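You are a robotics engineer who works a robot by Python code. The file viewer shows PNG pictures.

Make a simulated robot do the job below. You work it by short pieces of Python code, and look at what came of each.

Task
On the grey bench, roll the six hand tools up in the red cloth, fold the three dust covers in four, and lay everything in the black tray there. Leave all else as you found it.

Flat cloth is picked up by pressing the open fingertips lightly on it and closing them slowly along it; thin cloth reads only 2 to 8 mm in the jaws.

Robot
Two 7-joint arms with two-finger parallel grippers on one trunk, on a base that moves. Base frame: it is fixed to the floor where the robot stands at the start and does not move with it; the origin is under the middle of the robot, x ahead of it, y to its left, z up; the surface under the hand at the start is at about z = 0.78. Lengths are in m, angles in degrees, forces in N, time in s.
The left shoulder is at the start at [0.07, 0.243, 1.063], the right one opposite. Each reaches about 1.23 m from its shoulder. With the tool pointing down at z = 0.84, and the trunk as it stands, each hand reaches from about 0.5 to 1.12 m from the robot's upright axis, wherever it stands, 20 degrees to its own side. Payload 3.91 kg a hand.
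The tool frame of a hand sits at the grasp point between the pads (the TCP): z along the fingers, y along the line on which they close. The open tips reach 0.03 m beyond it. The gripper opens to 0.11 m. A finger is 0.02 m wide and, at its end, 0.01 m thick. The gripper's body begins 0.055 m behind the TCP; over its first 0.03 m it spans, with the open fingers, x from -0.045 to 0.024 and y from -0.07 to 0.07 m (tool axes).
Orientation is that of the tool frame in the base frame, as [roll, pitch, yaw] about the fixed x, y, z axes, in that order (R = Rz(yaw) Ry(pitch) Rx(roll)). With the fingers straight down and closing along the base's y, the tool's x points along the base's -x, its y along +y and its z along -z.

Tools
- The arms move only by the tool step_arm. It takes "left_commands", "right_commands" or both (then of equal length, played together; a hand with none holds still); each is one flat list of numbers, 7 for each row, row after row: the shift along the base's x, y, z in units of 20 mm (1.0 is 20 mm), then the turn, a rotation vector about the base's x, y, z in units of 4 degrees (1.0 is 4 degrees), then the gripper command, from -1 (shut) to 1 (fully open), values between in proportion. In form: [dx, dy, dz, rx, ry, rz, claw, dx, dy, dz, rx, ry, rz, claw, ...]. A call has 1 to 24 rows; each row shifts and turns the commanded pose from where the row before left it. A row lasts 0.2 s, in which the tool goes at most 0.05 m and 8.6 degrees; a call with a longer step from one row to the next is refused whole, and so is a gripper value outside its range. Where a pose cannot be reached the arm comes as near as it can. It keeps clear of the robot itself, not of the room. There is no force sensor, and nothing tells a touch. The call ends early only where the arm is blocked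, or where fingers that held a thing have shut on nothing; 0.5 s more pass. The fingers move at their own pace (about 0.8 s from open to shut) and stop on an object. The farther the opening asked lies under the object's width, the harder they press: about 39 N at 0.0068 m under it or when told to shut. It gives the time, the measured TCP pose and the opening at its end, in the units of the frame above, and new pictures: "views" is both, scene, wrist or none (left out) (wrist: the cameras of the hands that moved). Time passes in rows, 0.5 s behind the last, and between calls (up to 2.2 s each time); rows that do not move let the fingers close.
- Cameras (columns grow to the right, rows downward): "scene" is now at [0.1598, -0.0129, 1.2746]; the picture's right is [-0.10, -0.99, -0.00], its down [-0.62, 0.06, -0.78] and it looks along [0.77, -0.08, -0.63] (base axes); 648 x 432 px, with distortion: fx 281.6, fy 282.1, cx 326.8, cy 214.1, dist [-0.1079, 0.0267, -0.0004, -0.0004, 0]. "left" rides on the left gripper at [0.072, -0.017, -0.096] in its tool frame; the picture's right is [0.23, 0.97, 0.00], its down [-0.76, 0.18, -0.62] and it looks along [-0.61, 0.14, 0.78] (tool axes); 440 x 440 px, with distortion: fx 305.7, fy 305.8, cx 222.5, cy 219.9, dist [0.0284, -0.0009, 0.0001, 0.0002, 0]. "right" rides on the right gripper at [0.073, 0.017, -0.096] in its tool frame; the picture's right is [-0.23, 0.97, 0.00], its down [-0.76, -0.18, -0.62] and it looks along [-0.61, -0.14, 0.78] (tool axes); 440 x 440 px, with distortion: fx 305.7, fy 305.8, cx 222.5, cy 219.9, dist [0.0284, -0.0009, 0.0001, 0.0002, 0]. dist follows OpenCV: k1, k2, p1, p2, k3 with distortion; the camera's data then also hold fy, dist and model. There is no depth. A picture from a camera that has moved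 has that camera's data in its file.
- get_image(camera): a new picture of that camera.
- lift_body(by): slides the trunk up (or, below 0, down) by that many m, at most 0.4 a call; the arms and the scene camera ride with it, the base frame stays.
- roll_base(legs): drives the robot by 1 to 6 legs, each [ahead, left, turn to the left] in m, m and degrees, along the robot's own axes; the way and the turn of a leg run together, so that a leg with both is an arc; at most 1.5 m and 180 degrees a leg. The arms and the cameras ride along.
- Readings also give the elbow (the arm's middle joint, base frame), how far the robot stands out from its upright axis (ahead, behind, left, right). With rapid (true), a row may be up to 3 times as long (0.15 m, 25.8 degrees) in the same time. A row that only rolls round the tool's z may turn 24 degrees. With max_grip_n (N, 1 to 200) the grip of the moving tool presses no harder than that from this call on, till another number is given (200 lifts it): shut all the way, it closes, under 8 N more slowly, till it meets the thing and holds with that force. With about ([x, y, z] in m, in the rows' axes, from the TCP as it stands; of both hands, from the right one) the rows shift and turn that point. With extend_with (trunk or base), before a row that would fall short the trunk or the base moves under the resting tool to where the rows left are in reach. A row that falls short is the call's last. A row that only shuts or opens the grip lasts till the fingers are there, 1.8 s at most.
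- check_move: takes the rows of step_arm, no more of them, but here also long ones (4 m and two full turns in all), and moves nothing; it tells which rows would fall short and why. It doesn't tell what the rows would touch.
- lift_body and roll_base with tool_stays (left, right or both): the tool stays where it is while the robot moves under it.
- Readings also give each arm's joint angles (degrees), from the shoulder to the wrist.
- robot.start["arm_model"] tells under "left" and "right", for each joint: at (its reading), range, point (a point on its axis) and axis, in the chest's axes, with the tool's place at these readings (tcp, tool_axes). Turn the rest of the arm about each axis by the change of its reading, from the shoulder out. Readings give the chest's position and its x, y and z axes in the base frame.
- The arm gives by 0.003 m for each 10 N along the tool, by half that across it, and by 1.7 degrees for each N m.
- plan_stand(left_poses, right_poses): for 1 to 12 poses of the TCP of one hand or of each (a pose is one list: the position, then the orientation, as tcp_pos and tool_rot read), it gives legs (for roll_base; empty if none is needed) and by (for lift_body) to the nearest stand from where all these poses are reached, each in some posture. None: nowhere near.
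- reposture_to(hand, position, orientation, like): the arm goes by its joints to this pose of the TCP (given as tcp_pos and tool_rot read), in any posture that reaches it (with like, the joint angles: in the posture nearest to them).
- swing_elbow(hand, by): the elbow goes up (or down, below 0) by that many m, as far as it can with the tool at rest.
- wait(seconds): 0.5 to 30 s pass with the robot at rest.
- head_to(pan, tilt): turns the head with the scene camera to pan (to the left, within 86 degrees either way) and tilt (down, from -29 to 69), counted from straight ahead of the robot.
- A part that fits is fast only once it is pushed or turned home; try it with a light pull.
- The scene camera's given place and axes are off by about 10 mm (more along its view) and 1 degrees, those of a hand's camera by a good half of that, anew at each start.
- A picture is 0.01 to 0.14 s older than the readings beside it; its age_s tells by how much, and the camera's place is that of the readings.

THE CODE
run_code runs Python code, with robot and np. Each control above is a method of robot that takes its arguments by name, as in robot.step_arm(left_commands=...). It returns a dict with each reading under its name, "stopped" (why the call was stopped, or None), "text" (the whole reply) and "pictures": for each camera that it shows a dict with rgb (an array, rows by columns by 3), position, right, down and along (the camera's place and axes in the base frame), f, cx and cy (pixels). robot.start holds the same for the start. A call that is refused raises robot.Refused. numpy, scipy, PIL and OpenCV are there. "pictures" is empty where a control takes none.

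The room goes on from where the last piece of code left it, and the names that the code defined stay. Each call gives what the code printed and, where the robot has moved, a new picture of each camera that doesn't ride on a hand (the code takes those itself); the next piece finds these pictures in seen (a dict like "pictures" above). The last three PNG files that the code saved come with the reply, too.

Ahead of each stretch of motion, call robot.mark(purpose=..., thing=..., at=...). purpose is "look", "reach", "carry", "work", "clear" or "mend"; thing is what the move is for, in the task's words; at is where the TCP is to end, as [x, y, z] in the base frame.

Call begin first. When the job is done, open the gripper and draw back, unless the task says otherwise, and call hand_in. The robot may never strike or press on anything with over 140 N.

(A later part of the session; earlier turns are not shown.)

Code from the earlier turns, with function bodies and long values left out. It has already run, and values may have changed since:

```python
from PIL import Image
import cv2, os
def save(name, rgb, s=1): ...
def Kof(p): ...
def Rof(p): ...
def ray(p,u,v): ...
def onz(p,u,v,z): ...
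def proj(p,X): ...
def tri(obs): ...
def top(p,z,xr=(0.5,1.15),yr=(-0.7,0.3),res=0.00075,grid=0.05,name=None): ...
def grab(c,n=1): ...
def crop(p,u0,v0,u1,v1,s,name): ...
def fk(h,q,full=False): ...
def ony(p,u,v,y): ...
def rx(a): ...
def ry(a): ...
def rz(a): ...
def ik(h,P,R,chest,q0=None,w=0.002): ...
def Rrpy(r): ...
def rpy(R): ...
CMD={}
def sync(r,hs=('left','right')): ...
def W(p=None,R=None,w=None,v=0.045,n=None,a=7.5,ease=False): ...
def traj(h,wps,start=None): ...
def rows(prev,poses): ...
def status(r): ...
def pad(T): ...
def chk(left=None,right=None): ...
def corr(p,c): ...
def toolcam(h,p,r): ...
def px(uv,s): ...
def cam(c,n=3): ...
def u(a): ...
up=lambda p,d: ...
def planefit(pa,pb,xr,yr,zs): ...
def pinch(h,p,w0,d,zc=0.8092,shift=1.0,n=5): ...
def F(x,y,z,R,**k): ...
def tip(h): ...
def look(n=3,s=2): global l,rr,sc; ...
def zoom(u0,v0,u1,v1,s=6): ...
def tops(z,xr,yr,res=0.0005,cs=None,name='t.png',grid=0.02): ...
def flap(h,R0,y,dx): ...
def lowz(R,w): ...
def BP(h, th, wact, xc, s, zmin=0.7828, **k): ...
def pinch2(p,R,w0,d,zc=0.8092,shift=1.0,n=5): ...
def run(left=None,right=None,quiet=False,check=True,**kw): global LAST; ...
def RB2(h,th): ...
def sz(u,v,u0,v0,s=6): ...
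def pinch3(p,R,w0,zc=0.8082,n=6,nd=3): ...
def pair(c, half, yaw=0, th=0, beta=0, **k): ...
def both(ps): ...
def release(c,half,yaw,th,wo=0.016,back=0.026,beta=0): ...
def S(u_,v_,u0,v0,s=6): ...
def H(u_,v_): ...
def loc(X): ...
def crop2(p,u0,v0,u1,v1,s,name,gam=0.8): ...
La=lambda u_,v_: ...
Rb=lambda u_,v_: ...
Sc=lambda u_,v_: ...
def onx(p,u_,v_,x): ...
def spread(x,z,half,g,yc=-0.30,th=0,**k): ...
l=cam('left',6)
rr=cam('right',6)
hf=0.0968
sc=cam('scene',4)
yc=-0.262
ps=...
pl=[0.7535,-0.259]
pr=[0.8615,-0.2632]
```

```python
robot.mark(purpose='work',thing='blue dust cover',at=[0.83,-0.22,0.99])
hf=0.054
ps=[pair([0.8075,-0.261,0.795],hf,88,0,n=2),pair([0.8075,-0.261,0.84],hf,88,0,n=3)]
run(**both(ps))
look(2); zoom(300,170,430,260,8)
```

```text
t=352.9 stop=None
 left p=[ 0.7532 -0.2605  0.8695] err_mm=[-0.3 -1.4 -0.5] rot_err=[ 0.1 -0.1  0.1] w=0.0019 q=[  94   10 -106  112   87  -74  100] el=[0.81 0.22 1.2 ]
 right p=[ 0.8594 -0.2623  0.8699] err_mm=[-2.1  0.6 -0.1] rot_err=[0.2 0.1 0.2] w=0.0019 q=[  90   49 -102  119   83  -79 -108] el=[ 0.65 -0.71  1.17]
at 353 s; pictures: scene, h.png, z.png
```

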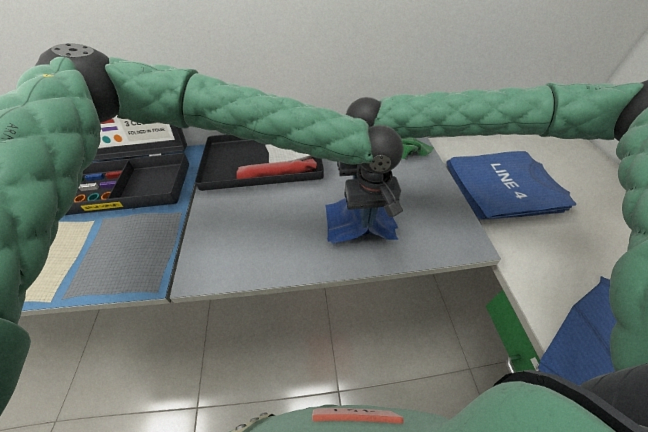

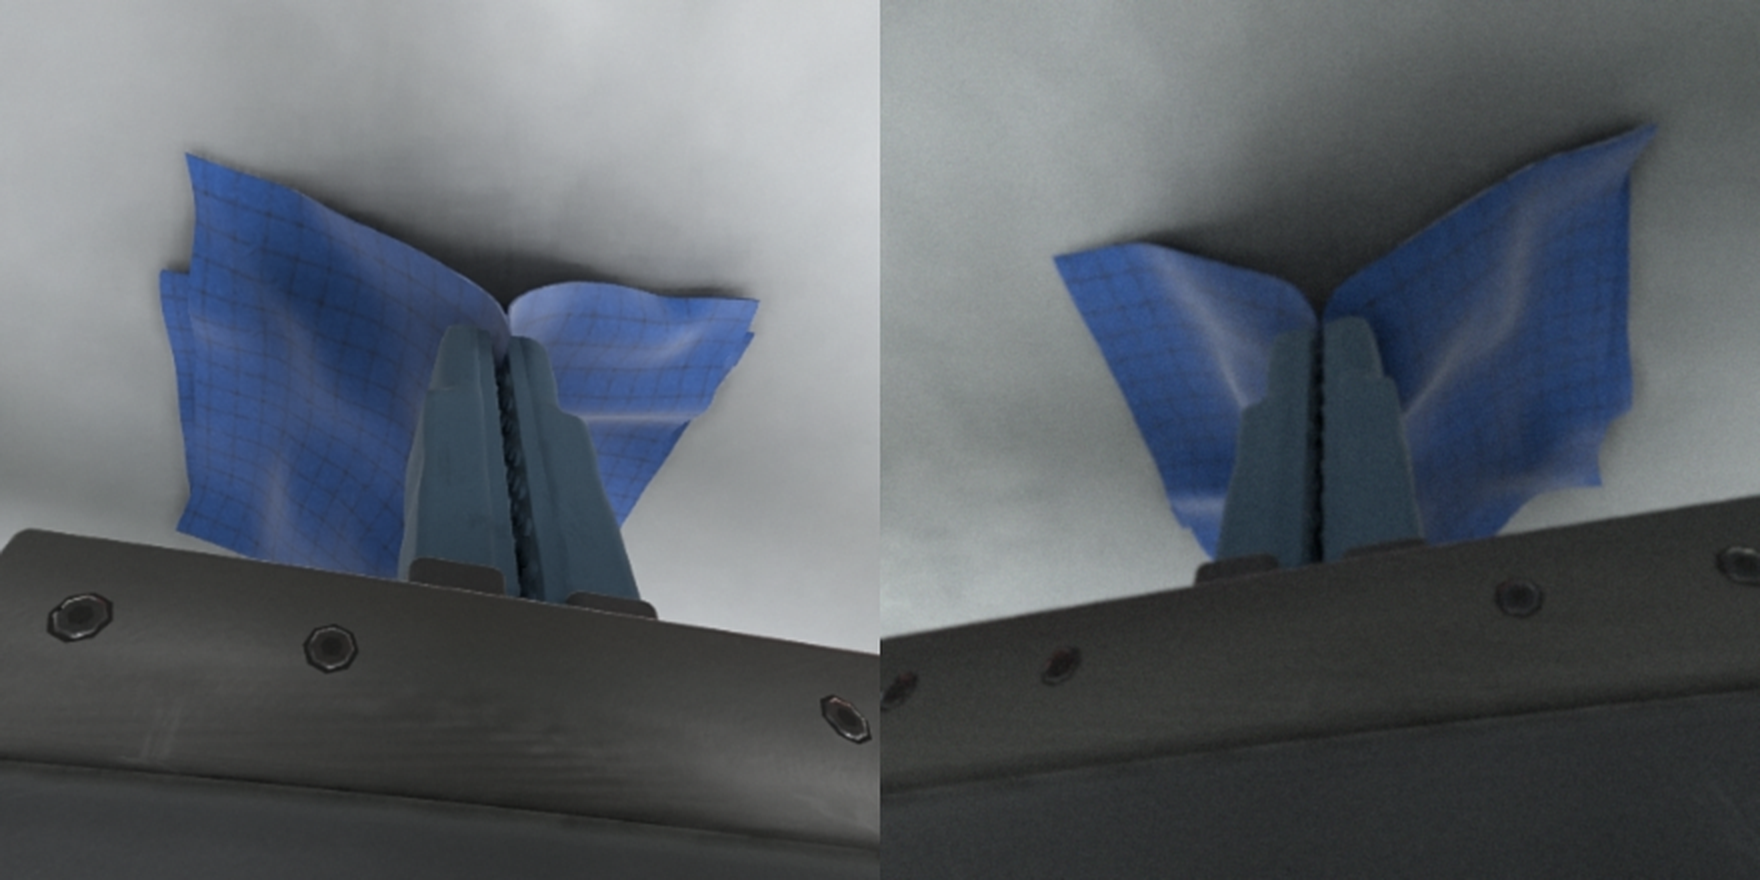

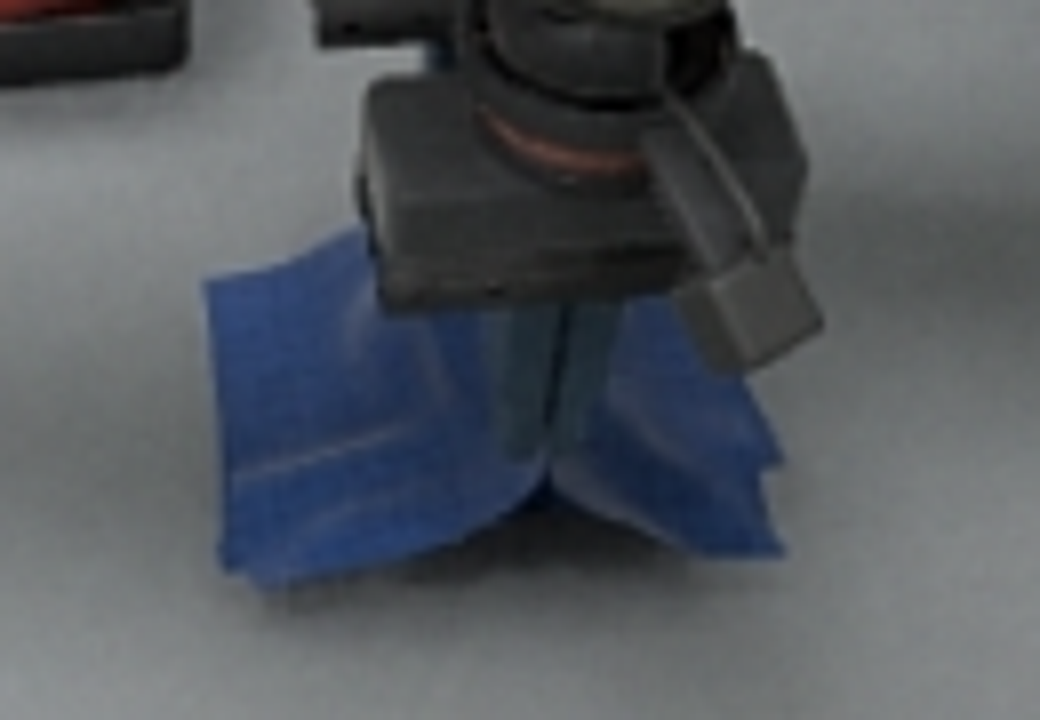

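```python
l=cam('left',6); rr=cam('right',6); sc=cam('scene',8)
for nm,p in [('top R',H(187,154)),('bot R',H(161,270)),('top L',H(759,300)),('bot L',H(754,333)),('crease R',H(178,528)),('crease R',H(1657,124)),('crease L',H(1055,257))]:
    print(nm,onz(*p,0.782).round(3))
crop2(l,65,60,225,280,5,'a.png',gam=0.6); crop2(sc,320,195,405,255,14,'c.png',gam=0.5)
tops(0.782,(0.70,0.91),(-0.39,-0.13),res=0.0004,cs=[l,rr])
```

```text
top R [ 0.736 -0.346  0.782]
bot R [ 0.772 -0.357  0.782]
top L [ 0.746 -0.17   0.782]
bot L [ 0.757 -0.166  0.782]
crease R [ 0.89  -0.36   0.782]
crease R [ 0.876 -0.36   0.782]
crease L [ 0.887 -0.178  0.782]
at 353 s; pictures: a.png, c.png, t.png
```

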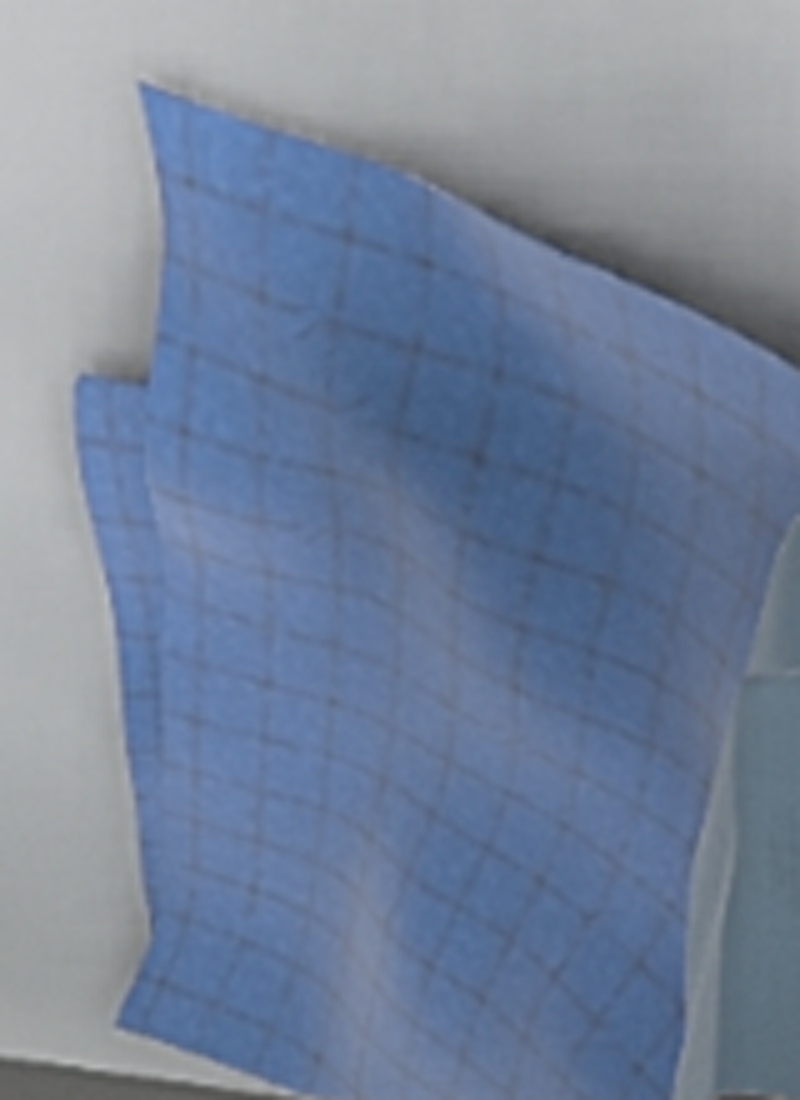

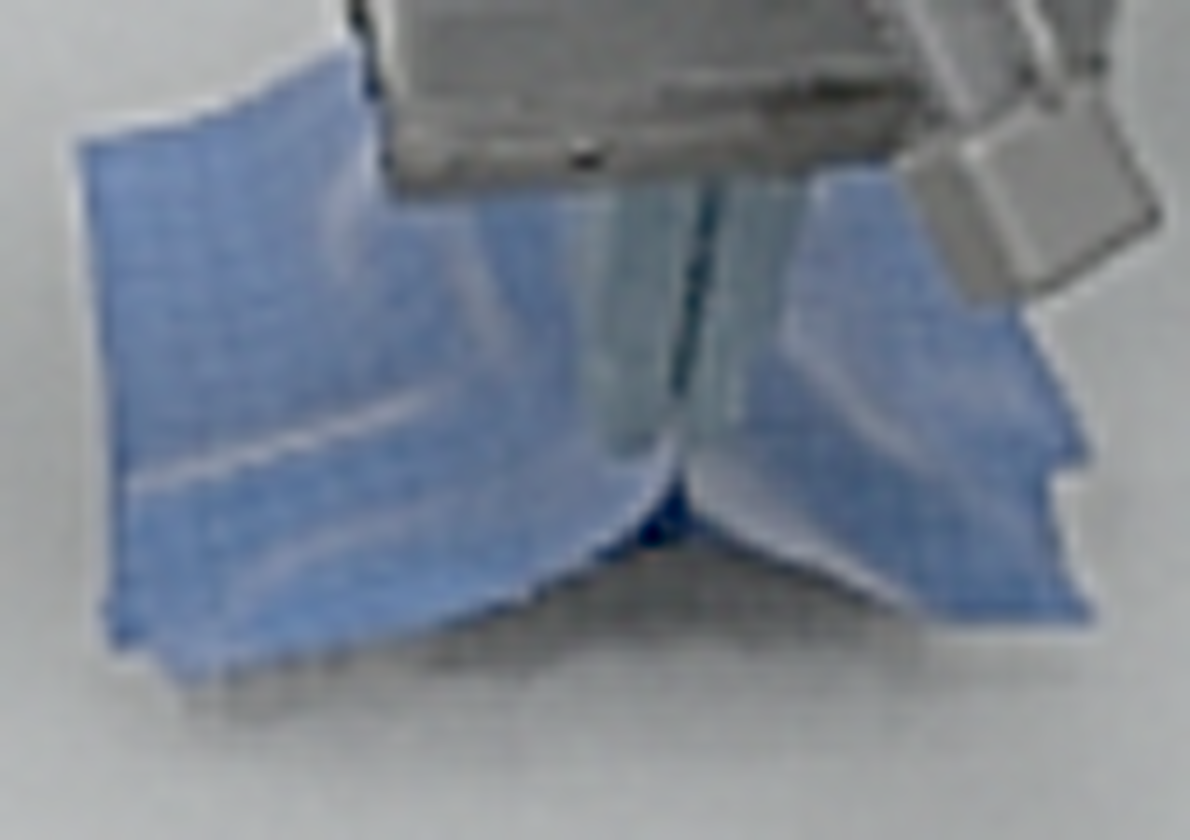

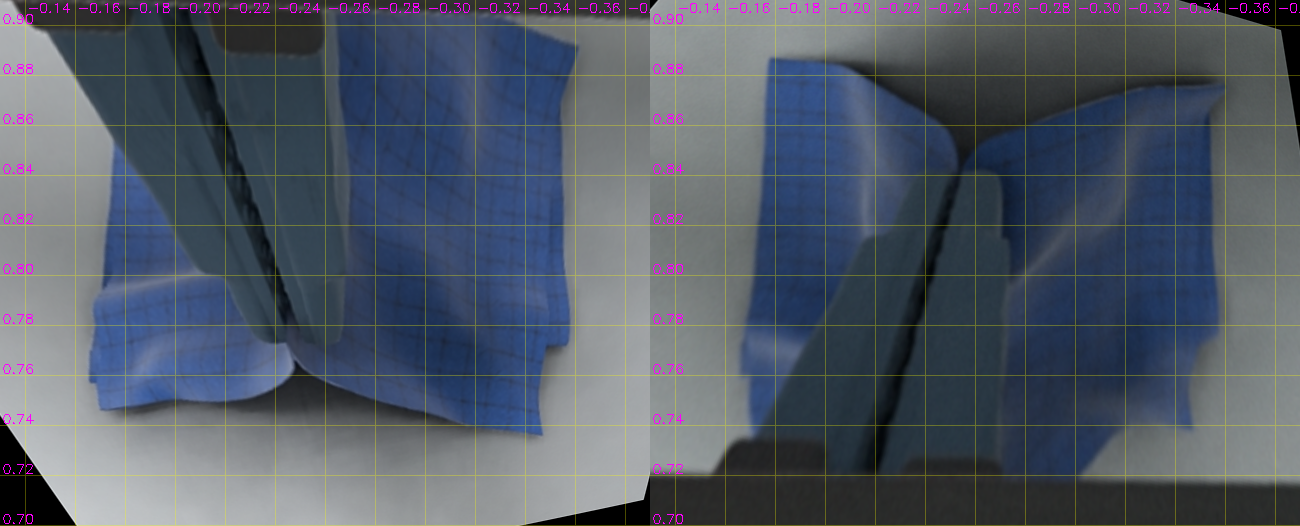

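```python
robot.mark(purpose='mend',thing='blue dust cover',at=[0.58,-0.26,0.825])
ps=[pair([0.79,-0.261,0.812],hf,89,0,n=2),pair([0.76,-0.261,0.797],hf,90,0,n=2),pair([0.65,-0.261,0.795],hf,90,0,n=5),pair([0.632,-0.261,0.795],hf,90,0,n=2)]
run(**both(ps))
look(3); zoom(310,210,460,320,7)
```

```text
t=356.3 stop=None
 left p=[ 0.5774 -0.263   0.8236] err_mm=[-0.6 -2.  -1.4] rot_err=[ 0.2 -0.3 -0.2] w=0.0019 q=[  83    5 -106  126   74  -82  123] el=[0.8  0.17 1.1 ]
 right p=[ 0.6843 -0.2598  0.825 ] err_mm=[-1.7  1.2 -0. ] rot_err=[ 0.2 -0.1  0.2] w=0.0019 q=[  85   54 -108  138   71  -78  -93] el=[ 0.61 -0.74  1.14]
at 359 s; pictures: scene, h.png, z.png
```

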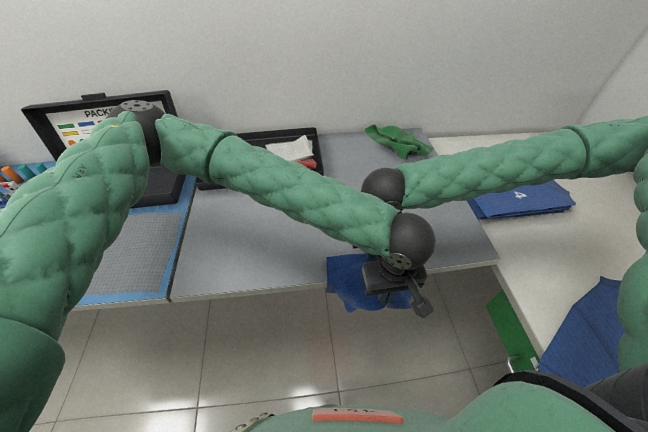

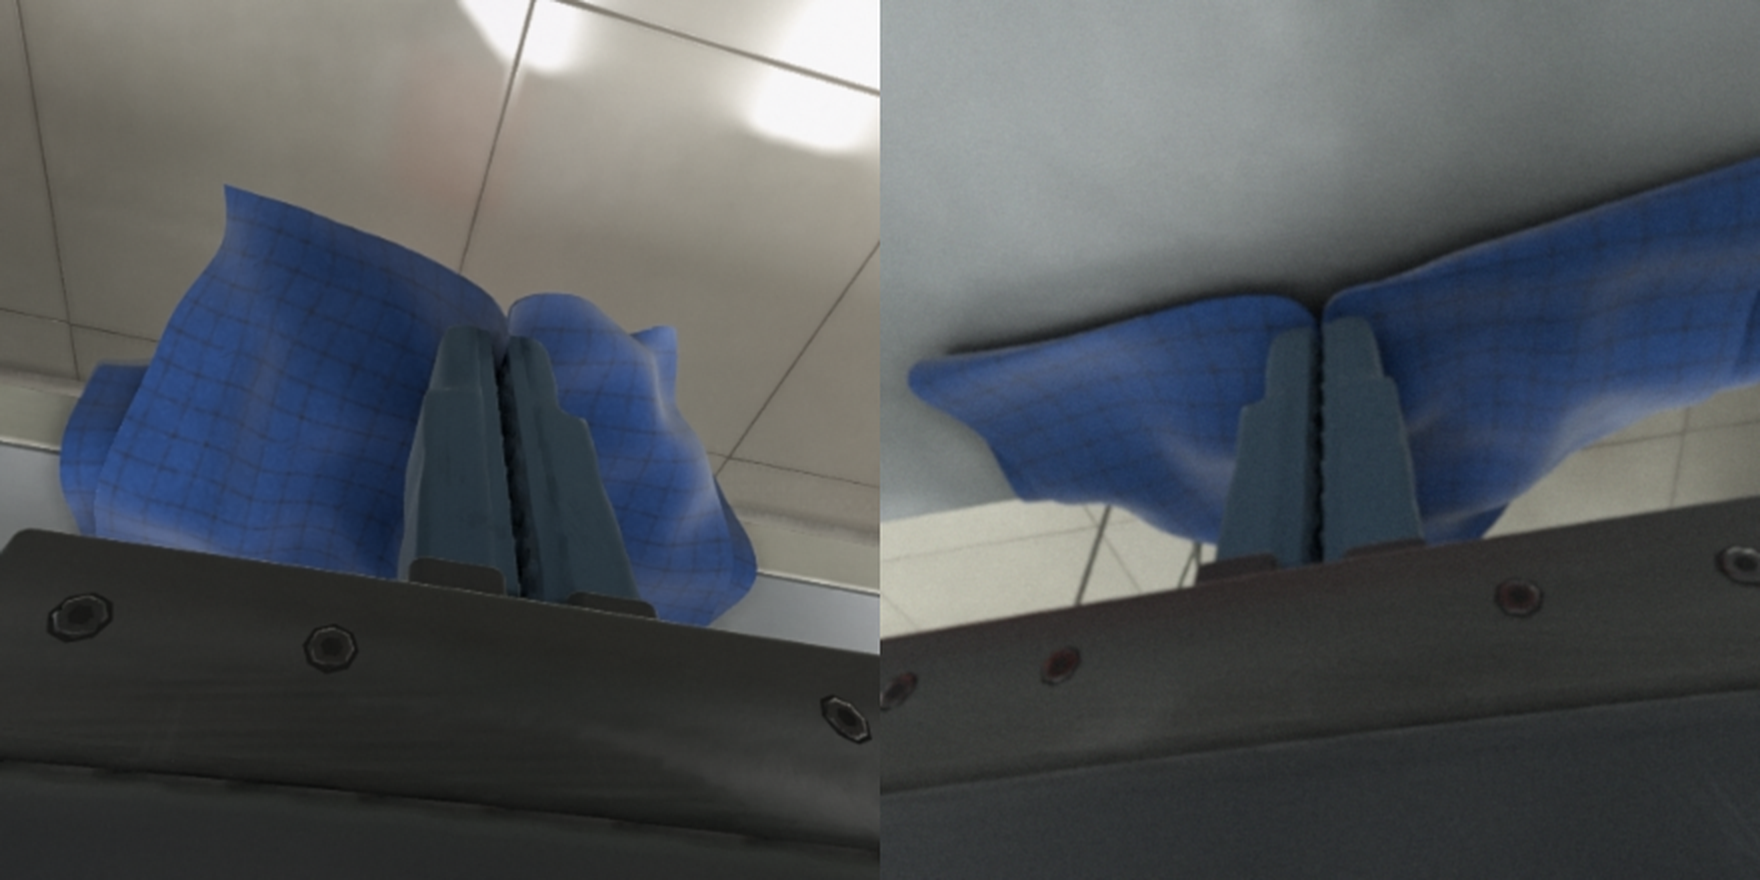

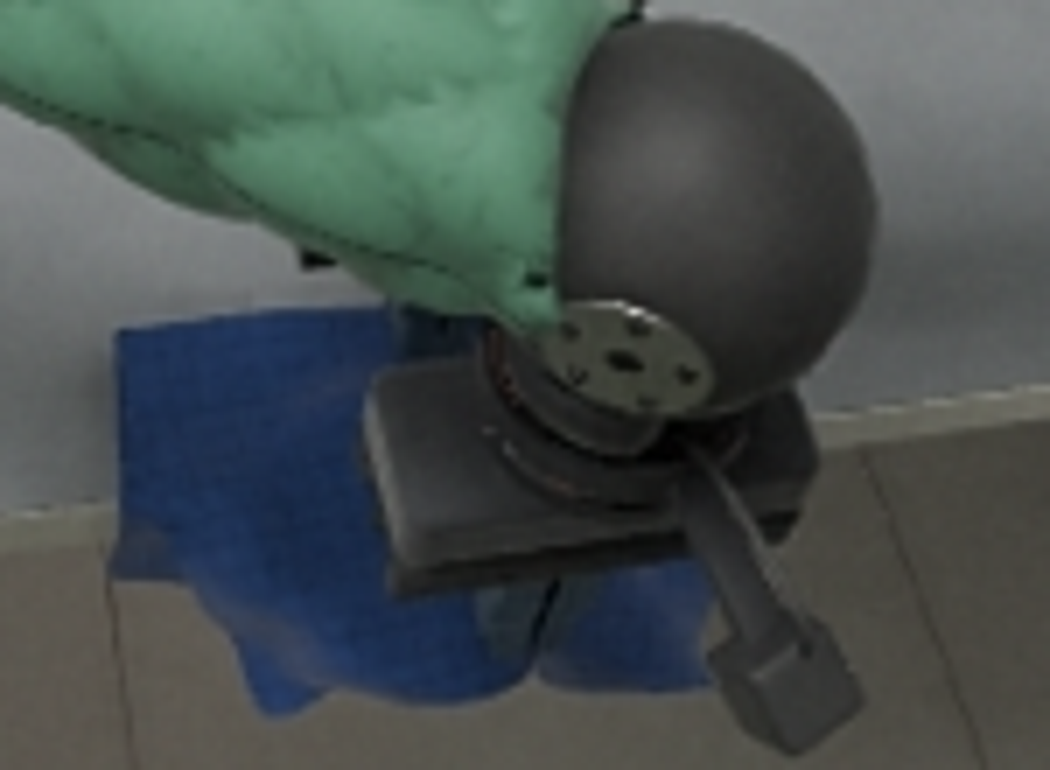

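```python
l=cam('left',6); sc=cam('scene',6)
for x in (0.62,0.63,0.64):
    print(x,onx(*H(97,365),x).round(3),onx(sc,*S(110,578,310,210,7),x).round(3))
print(onz(*H(0,440),0.78),onz(*H(880,597),0.78), onz(sc,*S(118,332,310,210,7),0.785))
crop2(l,10,150,130,280,8,'a.png',gam=0.5); crop2(sc,318,245,378,320,13,'c.png',gam=0.5)
```

```text
0.62 [ 0.62  -0.368  0.763] [ 0.62  -0.141  0.778]
0.63 [ 0.63  -0.375  0.75 ] [ 0.63  -0.142  0.757]
0.64 [ 0.64  -0.382  0.737] [ 0.64  -0.143  0.736]
[ 0.64027721 -0.389221    0.78      ] [ 0.61345437 -0.06685442  0.78      ] [ 0.7074104  -0.15572724  0.785     ]
at 359 s; pictures: a.png, c.png
```

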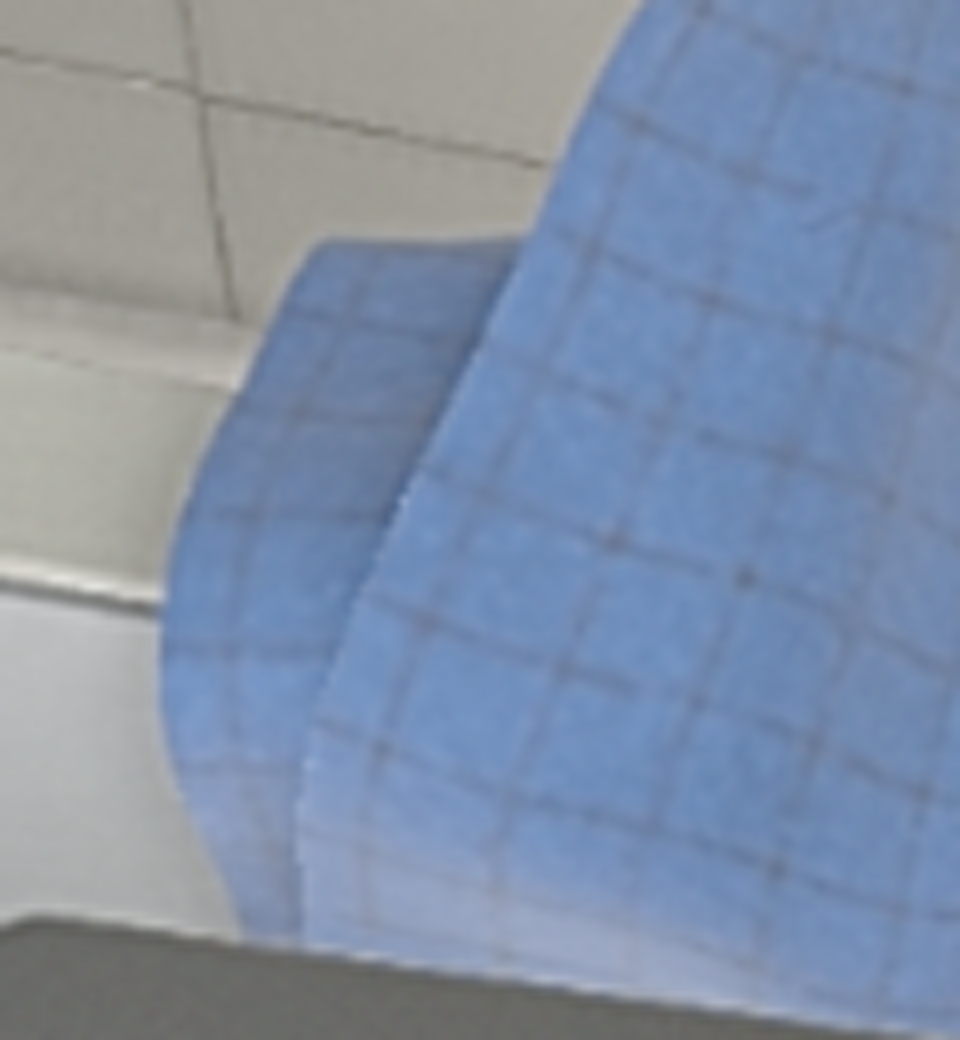

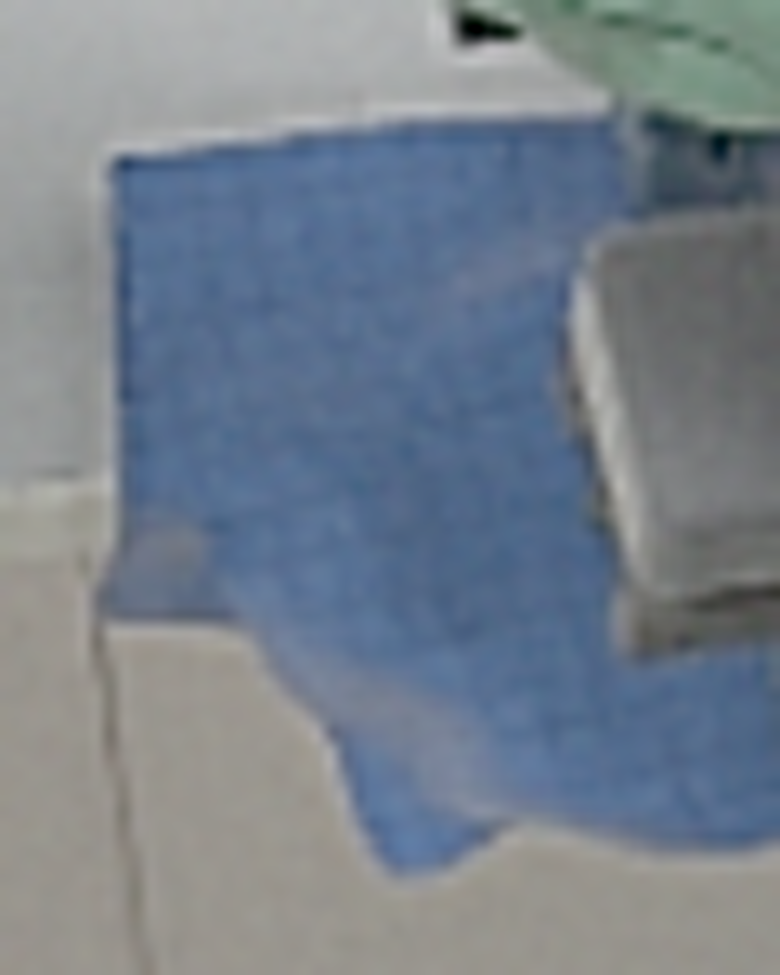

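```python
ps=[pair([0.66,-0.261,0.792],hf,90,0,n=3),pair([0.74,-0.261,0.79],hf,90,0,n=6),pair([0.79,-0.261,0.788],hf,90,0,n=3)]
run(**both(ps))
look(3); zoom(300,185,440,285,7)
```

```text
t=361.4 stop=None
 left p=[ 0.7349 -0.2631  0.8172] err_mm=[-1.1 -2.1 -0.8] rot_err=[ 0.2 -0.3 -0.2] w=0.0019 q=[  85   10 -104  112   79  -78  104] el=[0.8  0.22 1.12]
 right p=[ 0.8424 -0.2602  0.8176] err_mm=[-1.6  0.8 -0.4] rot_err=[0.2 0.1 0.2] w=0.0019 q=[  87   49 -105  119   79  -75 -108] el=[ 0.65 -0.71  1.15]
at 361 s; pictures: scene, h.png, z.png
```

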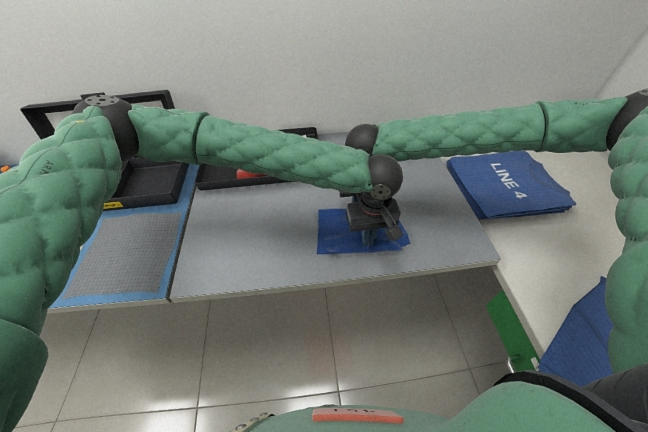

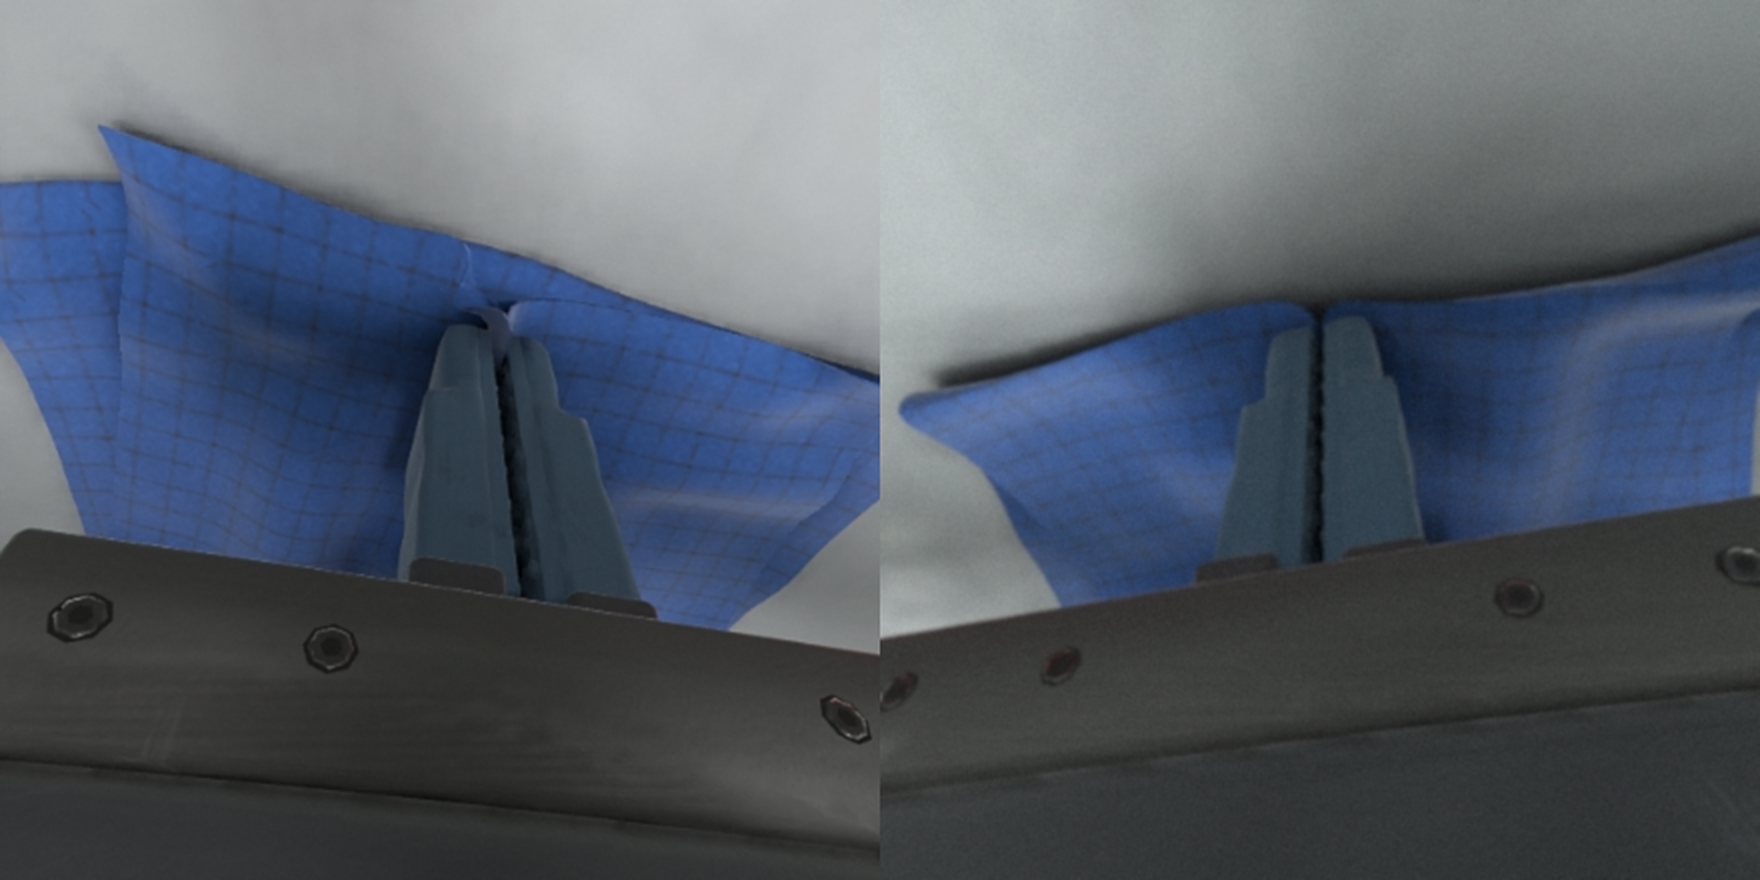

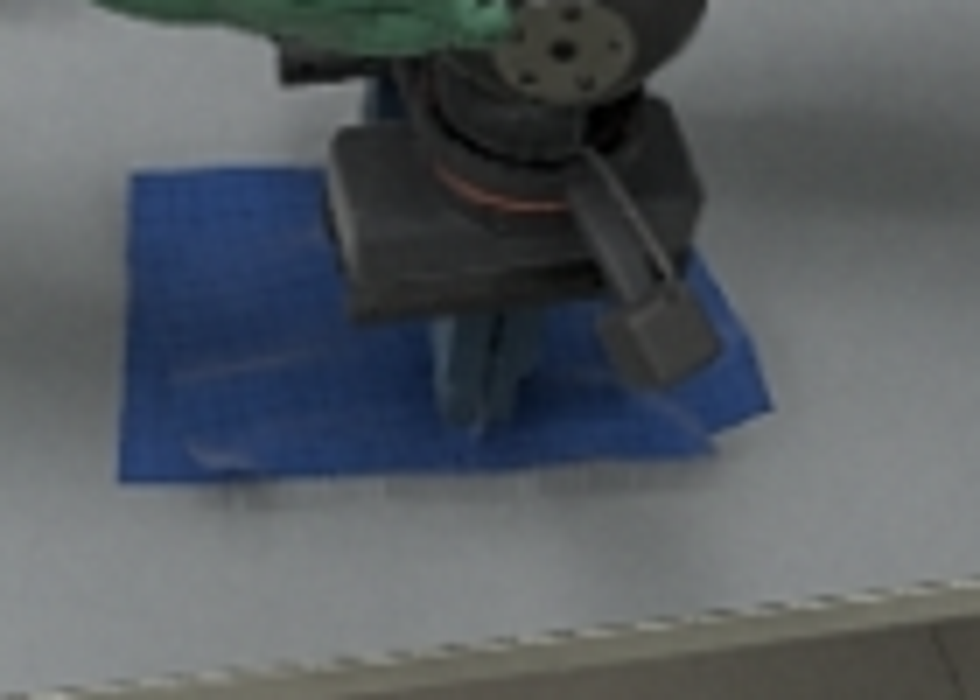

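```python
l=cam('left',6); rr=cam('right',6); sc=cam('scene',8)
xr=(0.68,0.89); yr=(-0.41,-0.11)
ims=[top(c,0.783,xr,yr,res=0.0005,grid=0.02) for c in (sc,l,rr)]
im=np.hstack(ims).astype(np.float32); im=255*(im/255)**0.65; bl=cv2.GaussianBlur(im,(0,0),4); im=np.clip(im+1.2*(im-bl),0,255).astype(np.uint8)
Image.fromarray(im).save('t.png')
crop2(l,170,90,330,210,7,'a.png',gam=0.55)
```

```text
at 361 s; pictures: t.png, a.png
```

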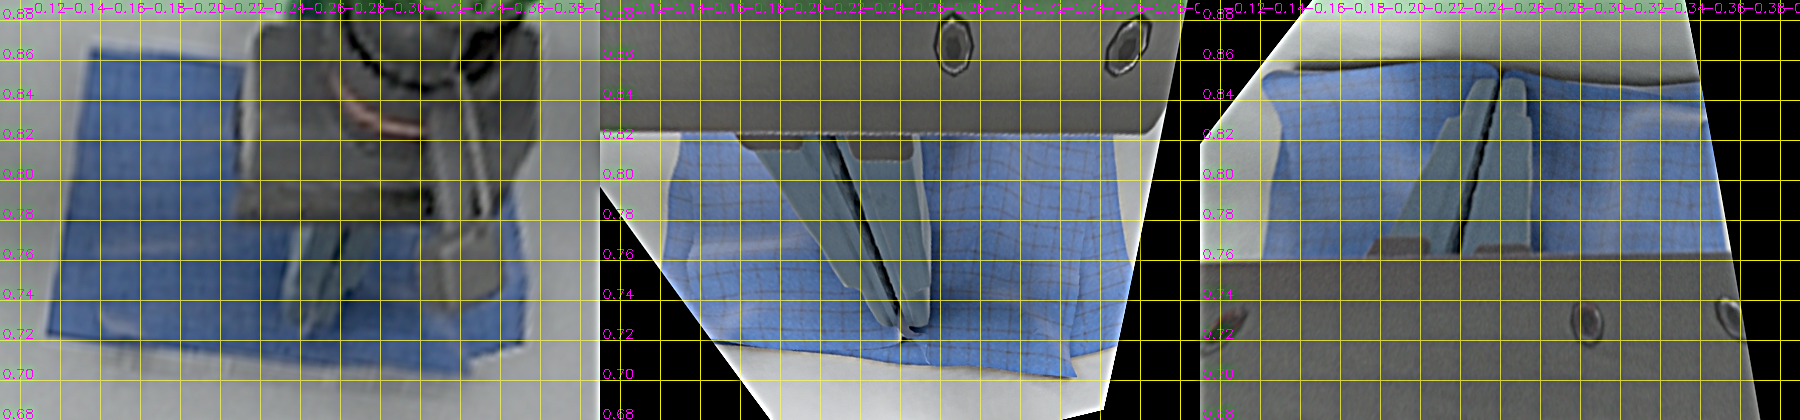

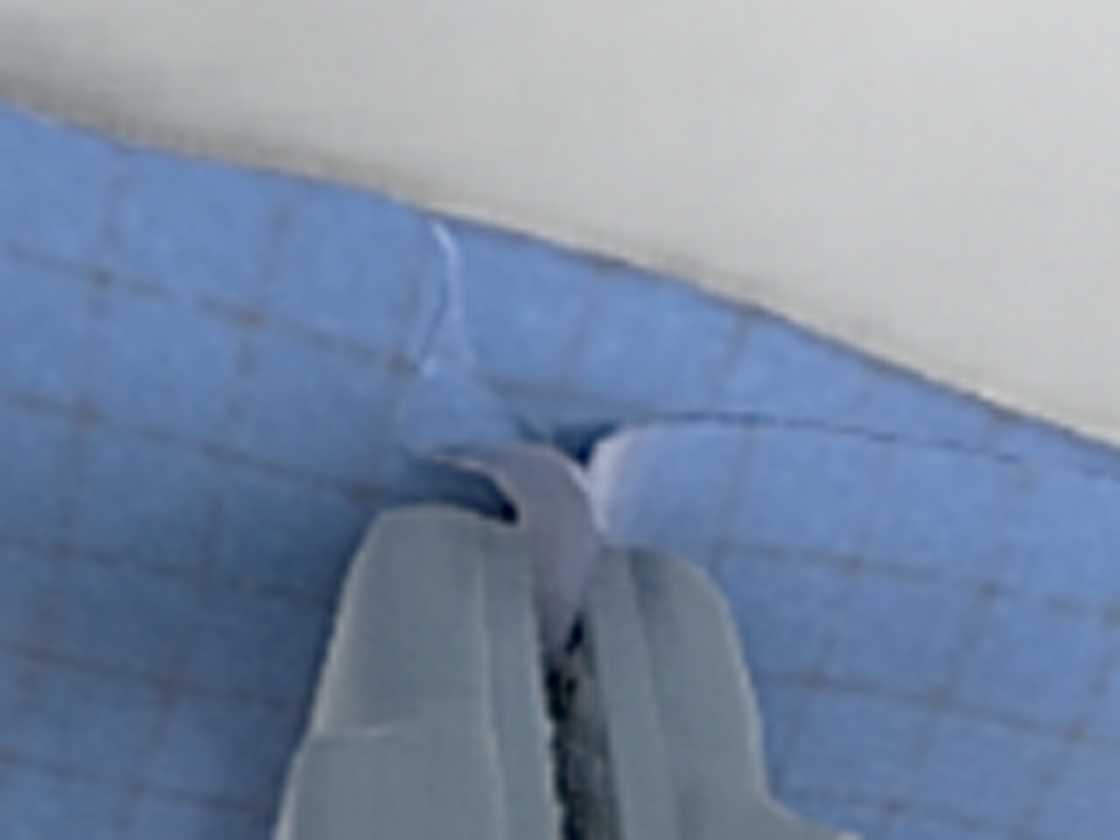

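```python
pl=np.array([0.736,-0.2605,0.8098]); pr=CMD['right'][0].copy(); pr[2]=0.8135
L_=traj('left',[W(pl,n=2),W(pl+[0,0.003,0],w=0.05,n=5)])
R_=traj('right',[W(pr,n=2)])
run(left=L_,right=R_)
look(3); zoom(300,185,440,285,7)
```

```text
t=363.8 stop=None
 left p=[ 0.7355 -0.2595  0.8123] err_mm=[-0.5 -2.   2.5] rot_err=[-0.  0. -0.] w=0.0500 q=[  84   10 -104  112   79  -78  103] el=[0.8  0.23 1.12]
 right p=[ 0.8419 -0.2604  0.8134] err_mm=[-2.1  0.6 -0.1] rot_err=[0.2 0.1 0.2] w=0.0019 q=[  86   49 -106  119   78  -75 -108] el=[ 0.65 -0.71  1.14]
at 364 s; pictures: scene, h.png, z.png
```

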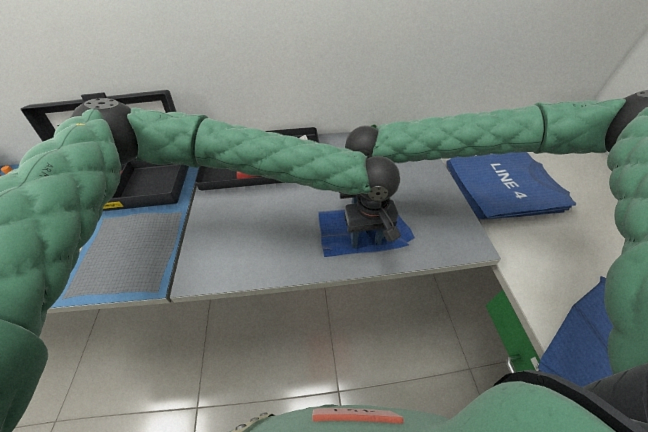

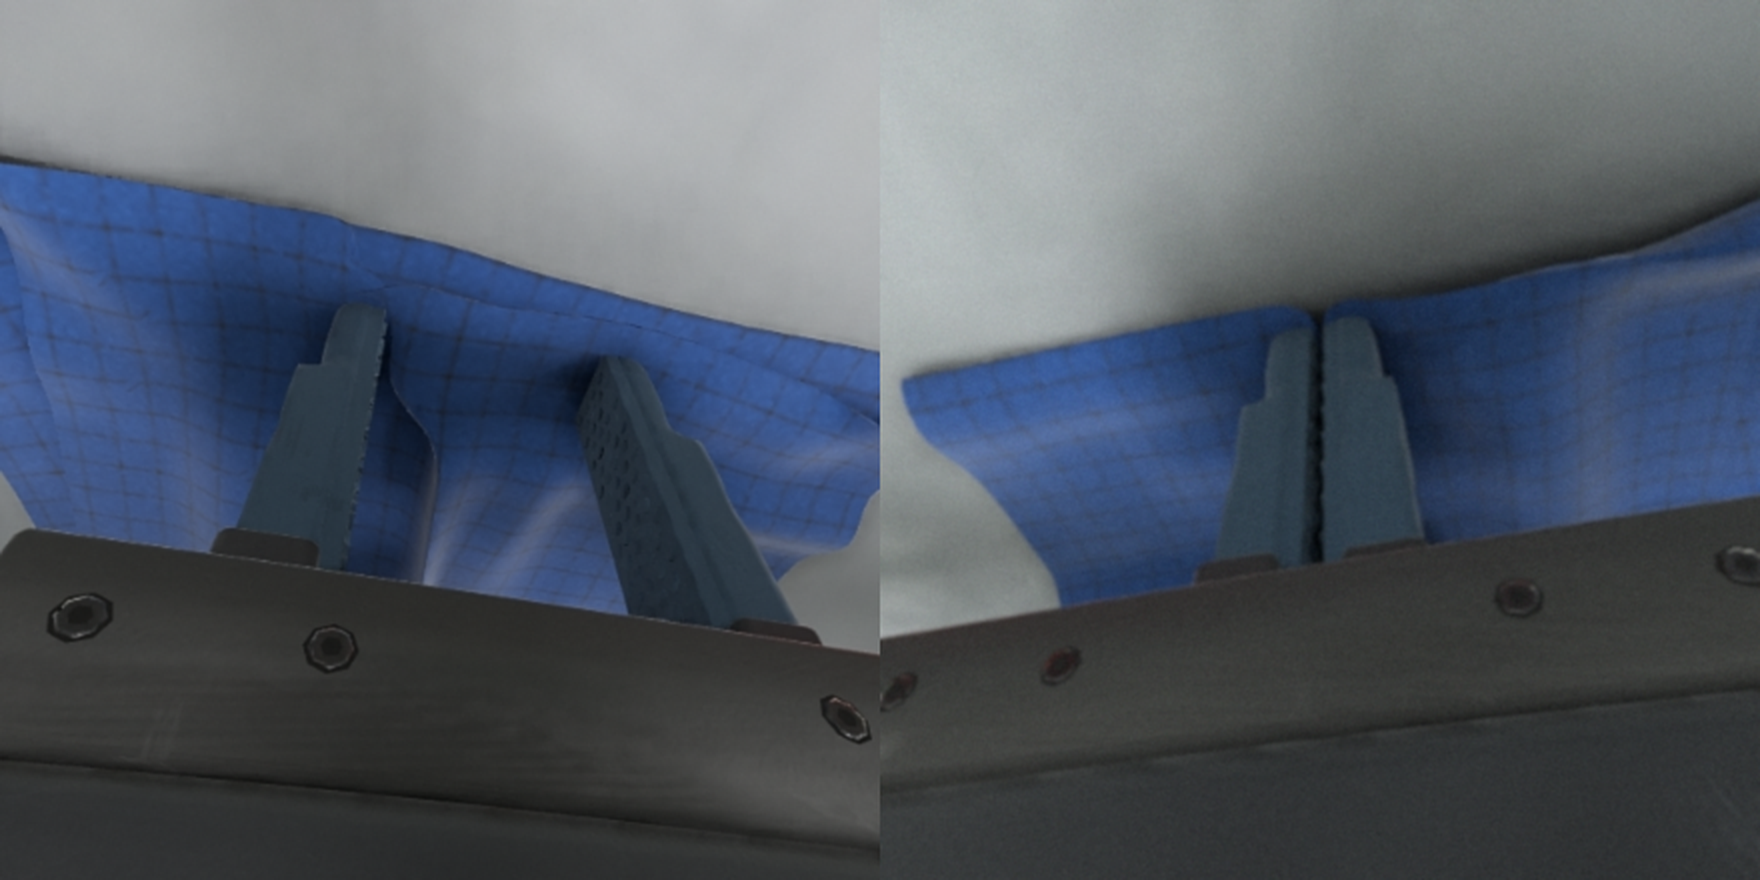

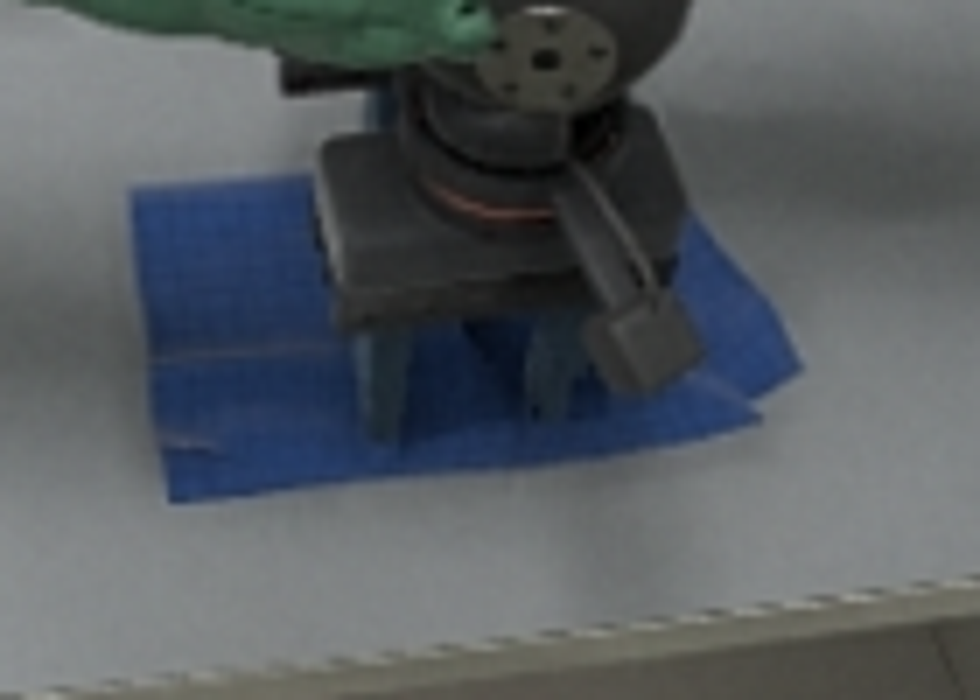

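```python
l=cam('left',6); rr=cam('right',6); sc=cam('scene',10)
xr=(0.68,0.89); yr=(-0.42,-0.12)
ims=[top(c,0.783,xr,yr,res=0.00035,grid=0.02) for c in (sc,l)]
im=np.hstack(ims).astype(np.float32); im=255*(im/255)**0.65; bl=cv2.GaussianBlur(im,(0,0),5); im=np.clip(im+1.2*(im-bl),0,255).astype(np.uint8)
Image.fromarray(im).save('t.png')
crop2(l,0,60,440,320,4,'a.png',gam=0.55)
```

```text
at 364 s; pictures: t.png, a.png
```

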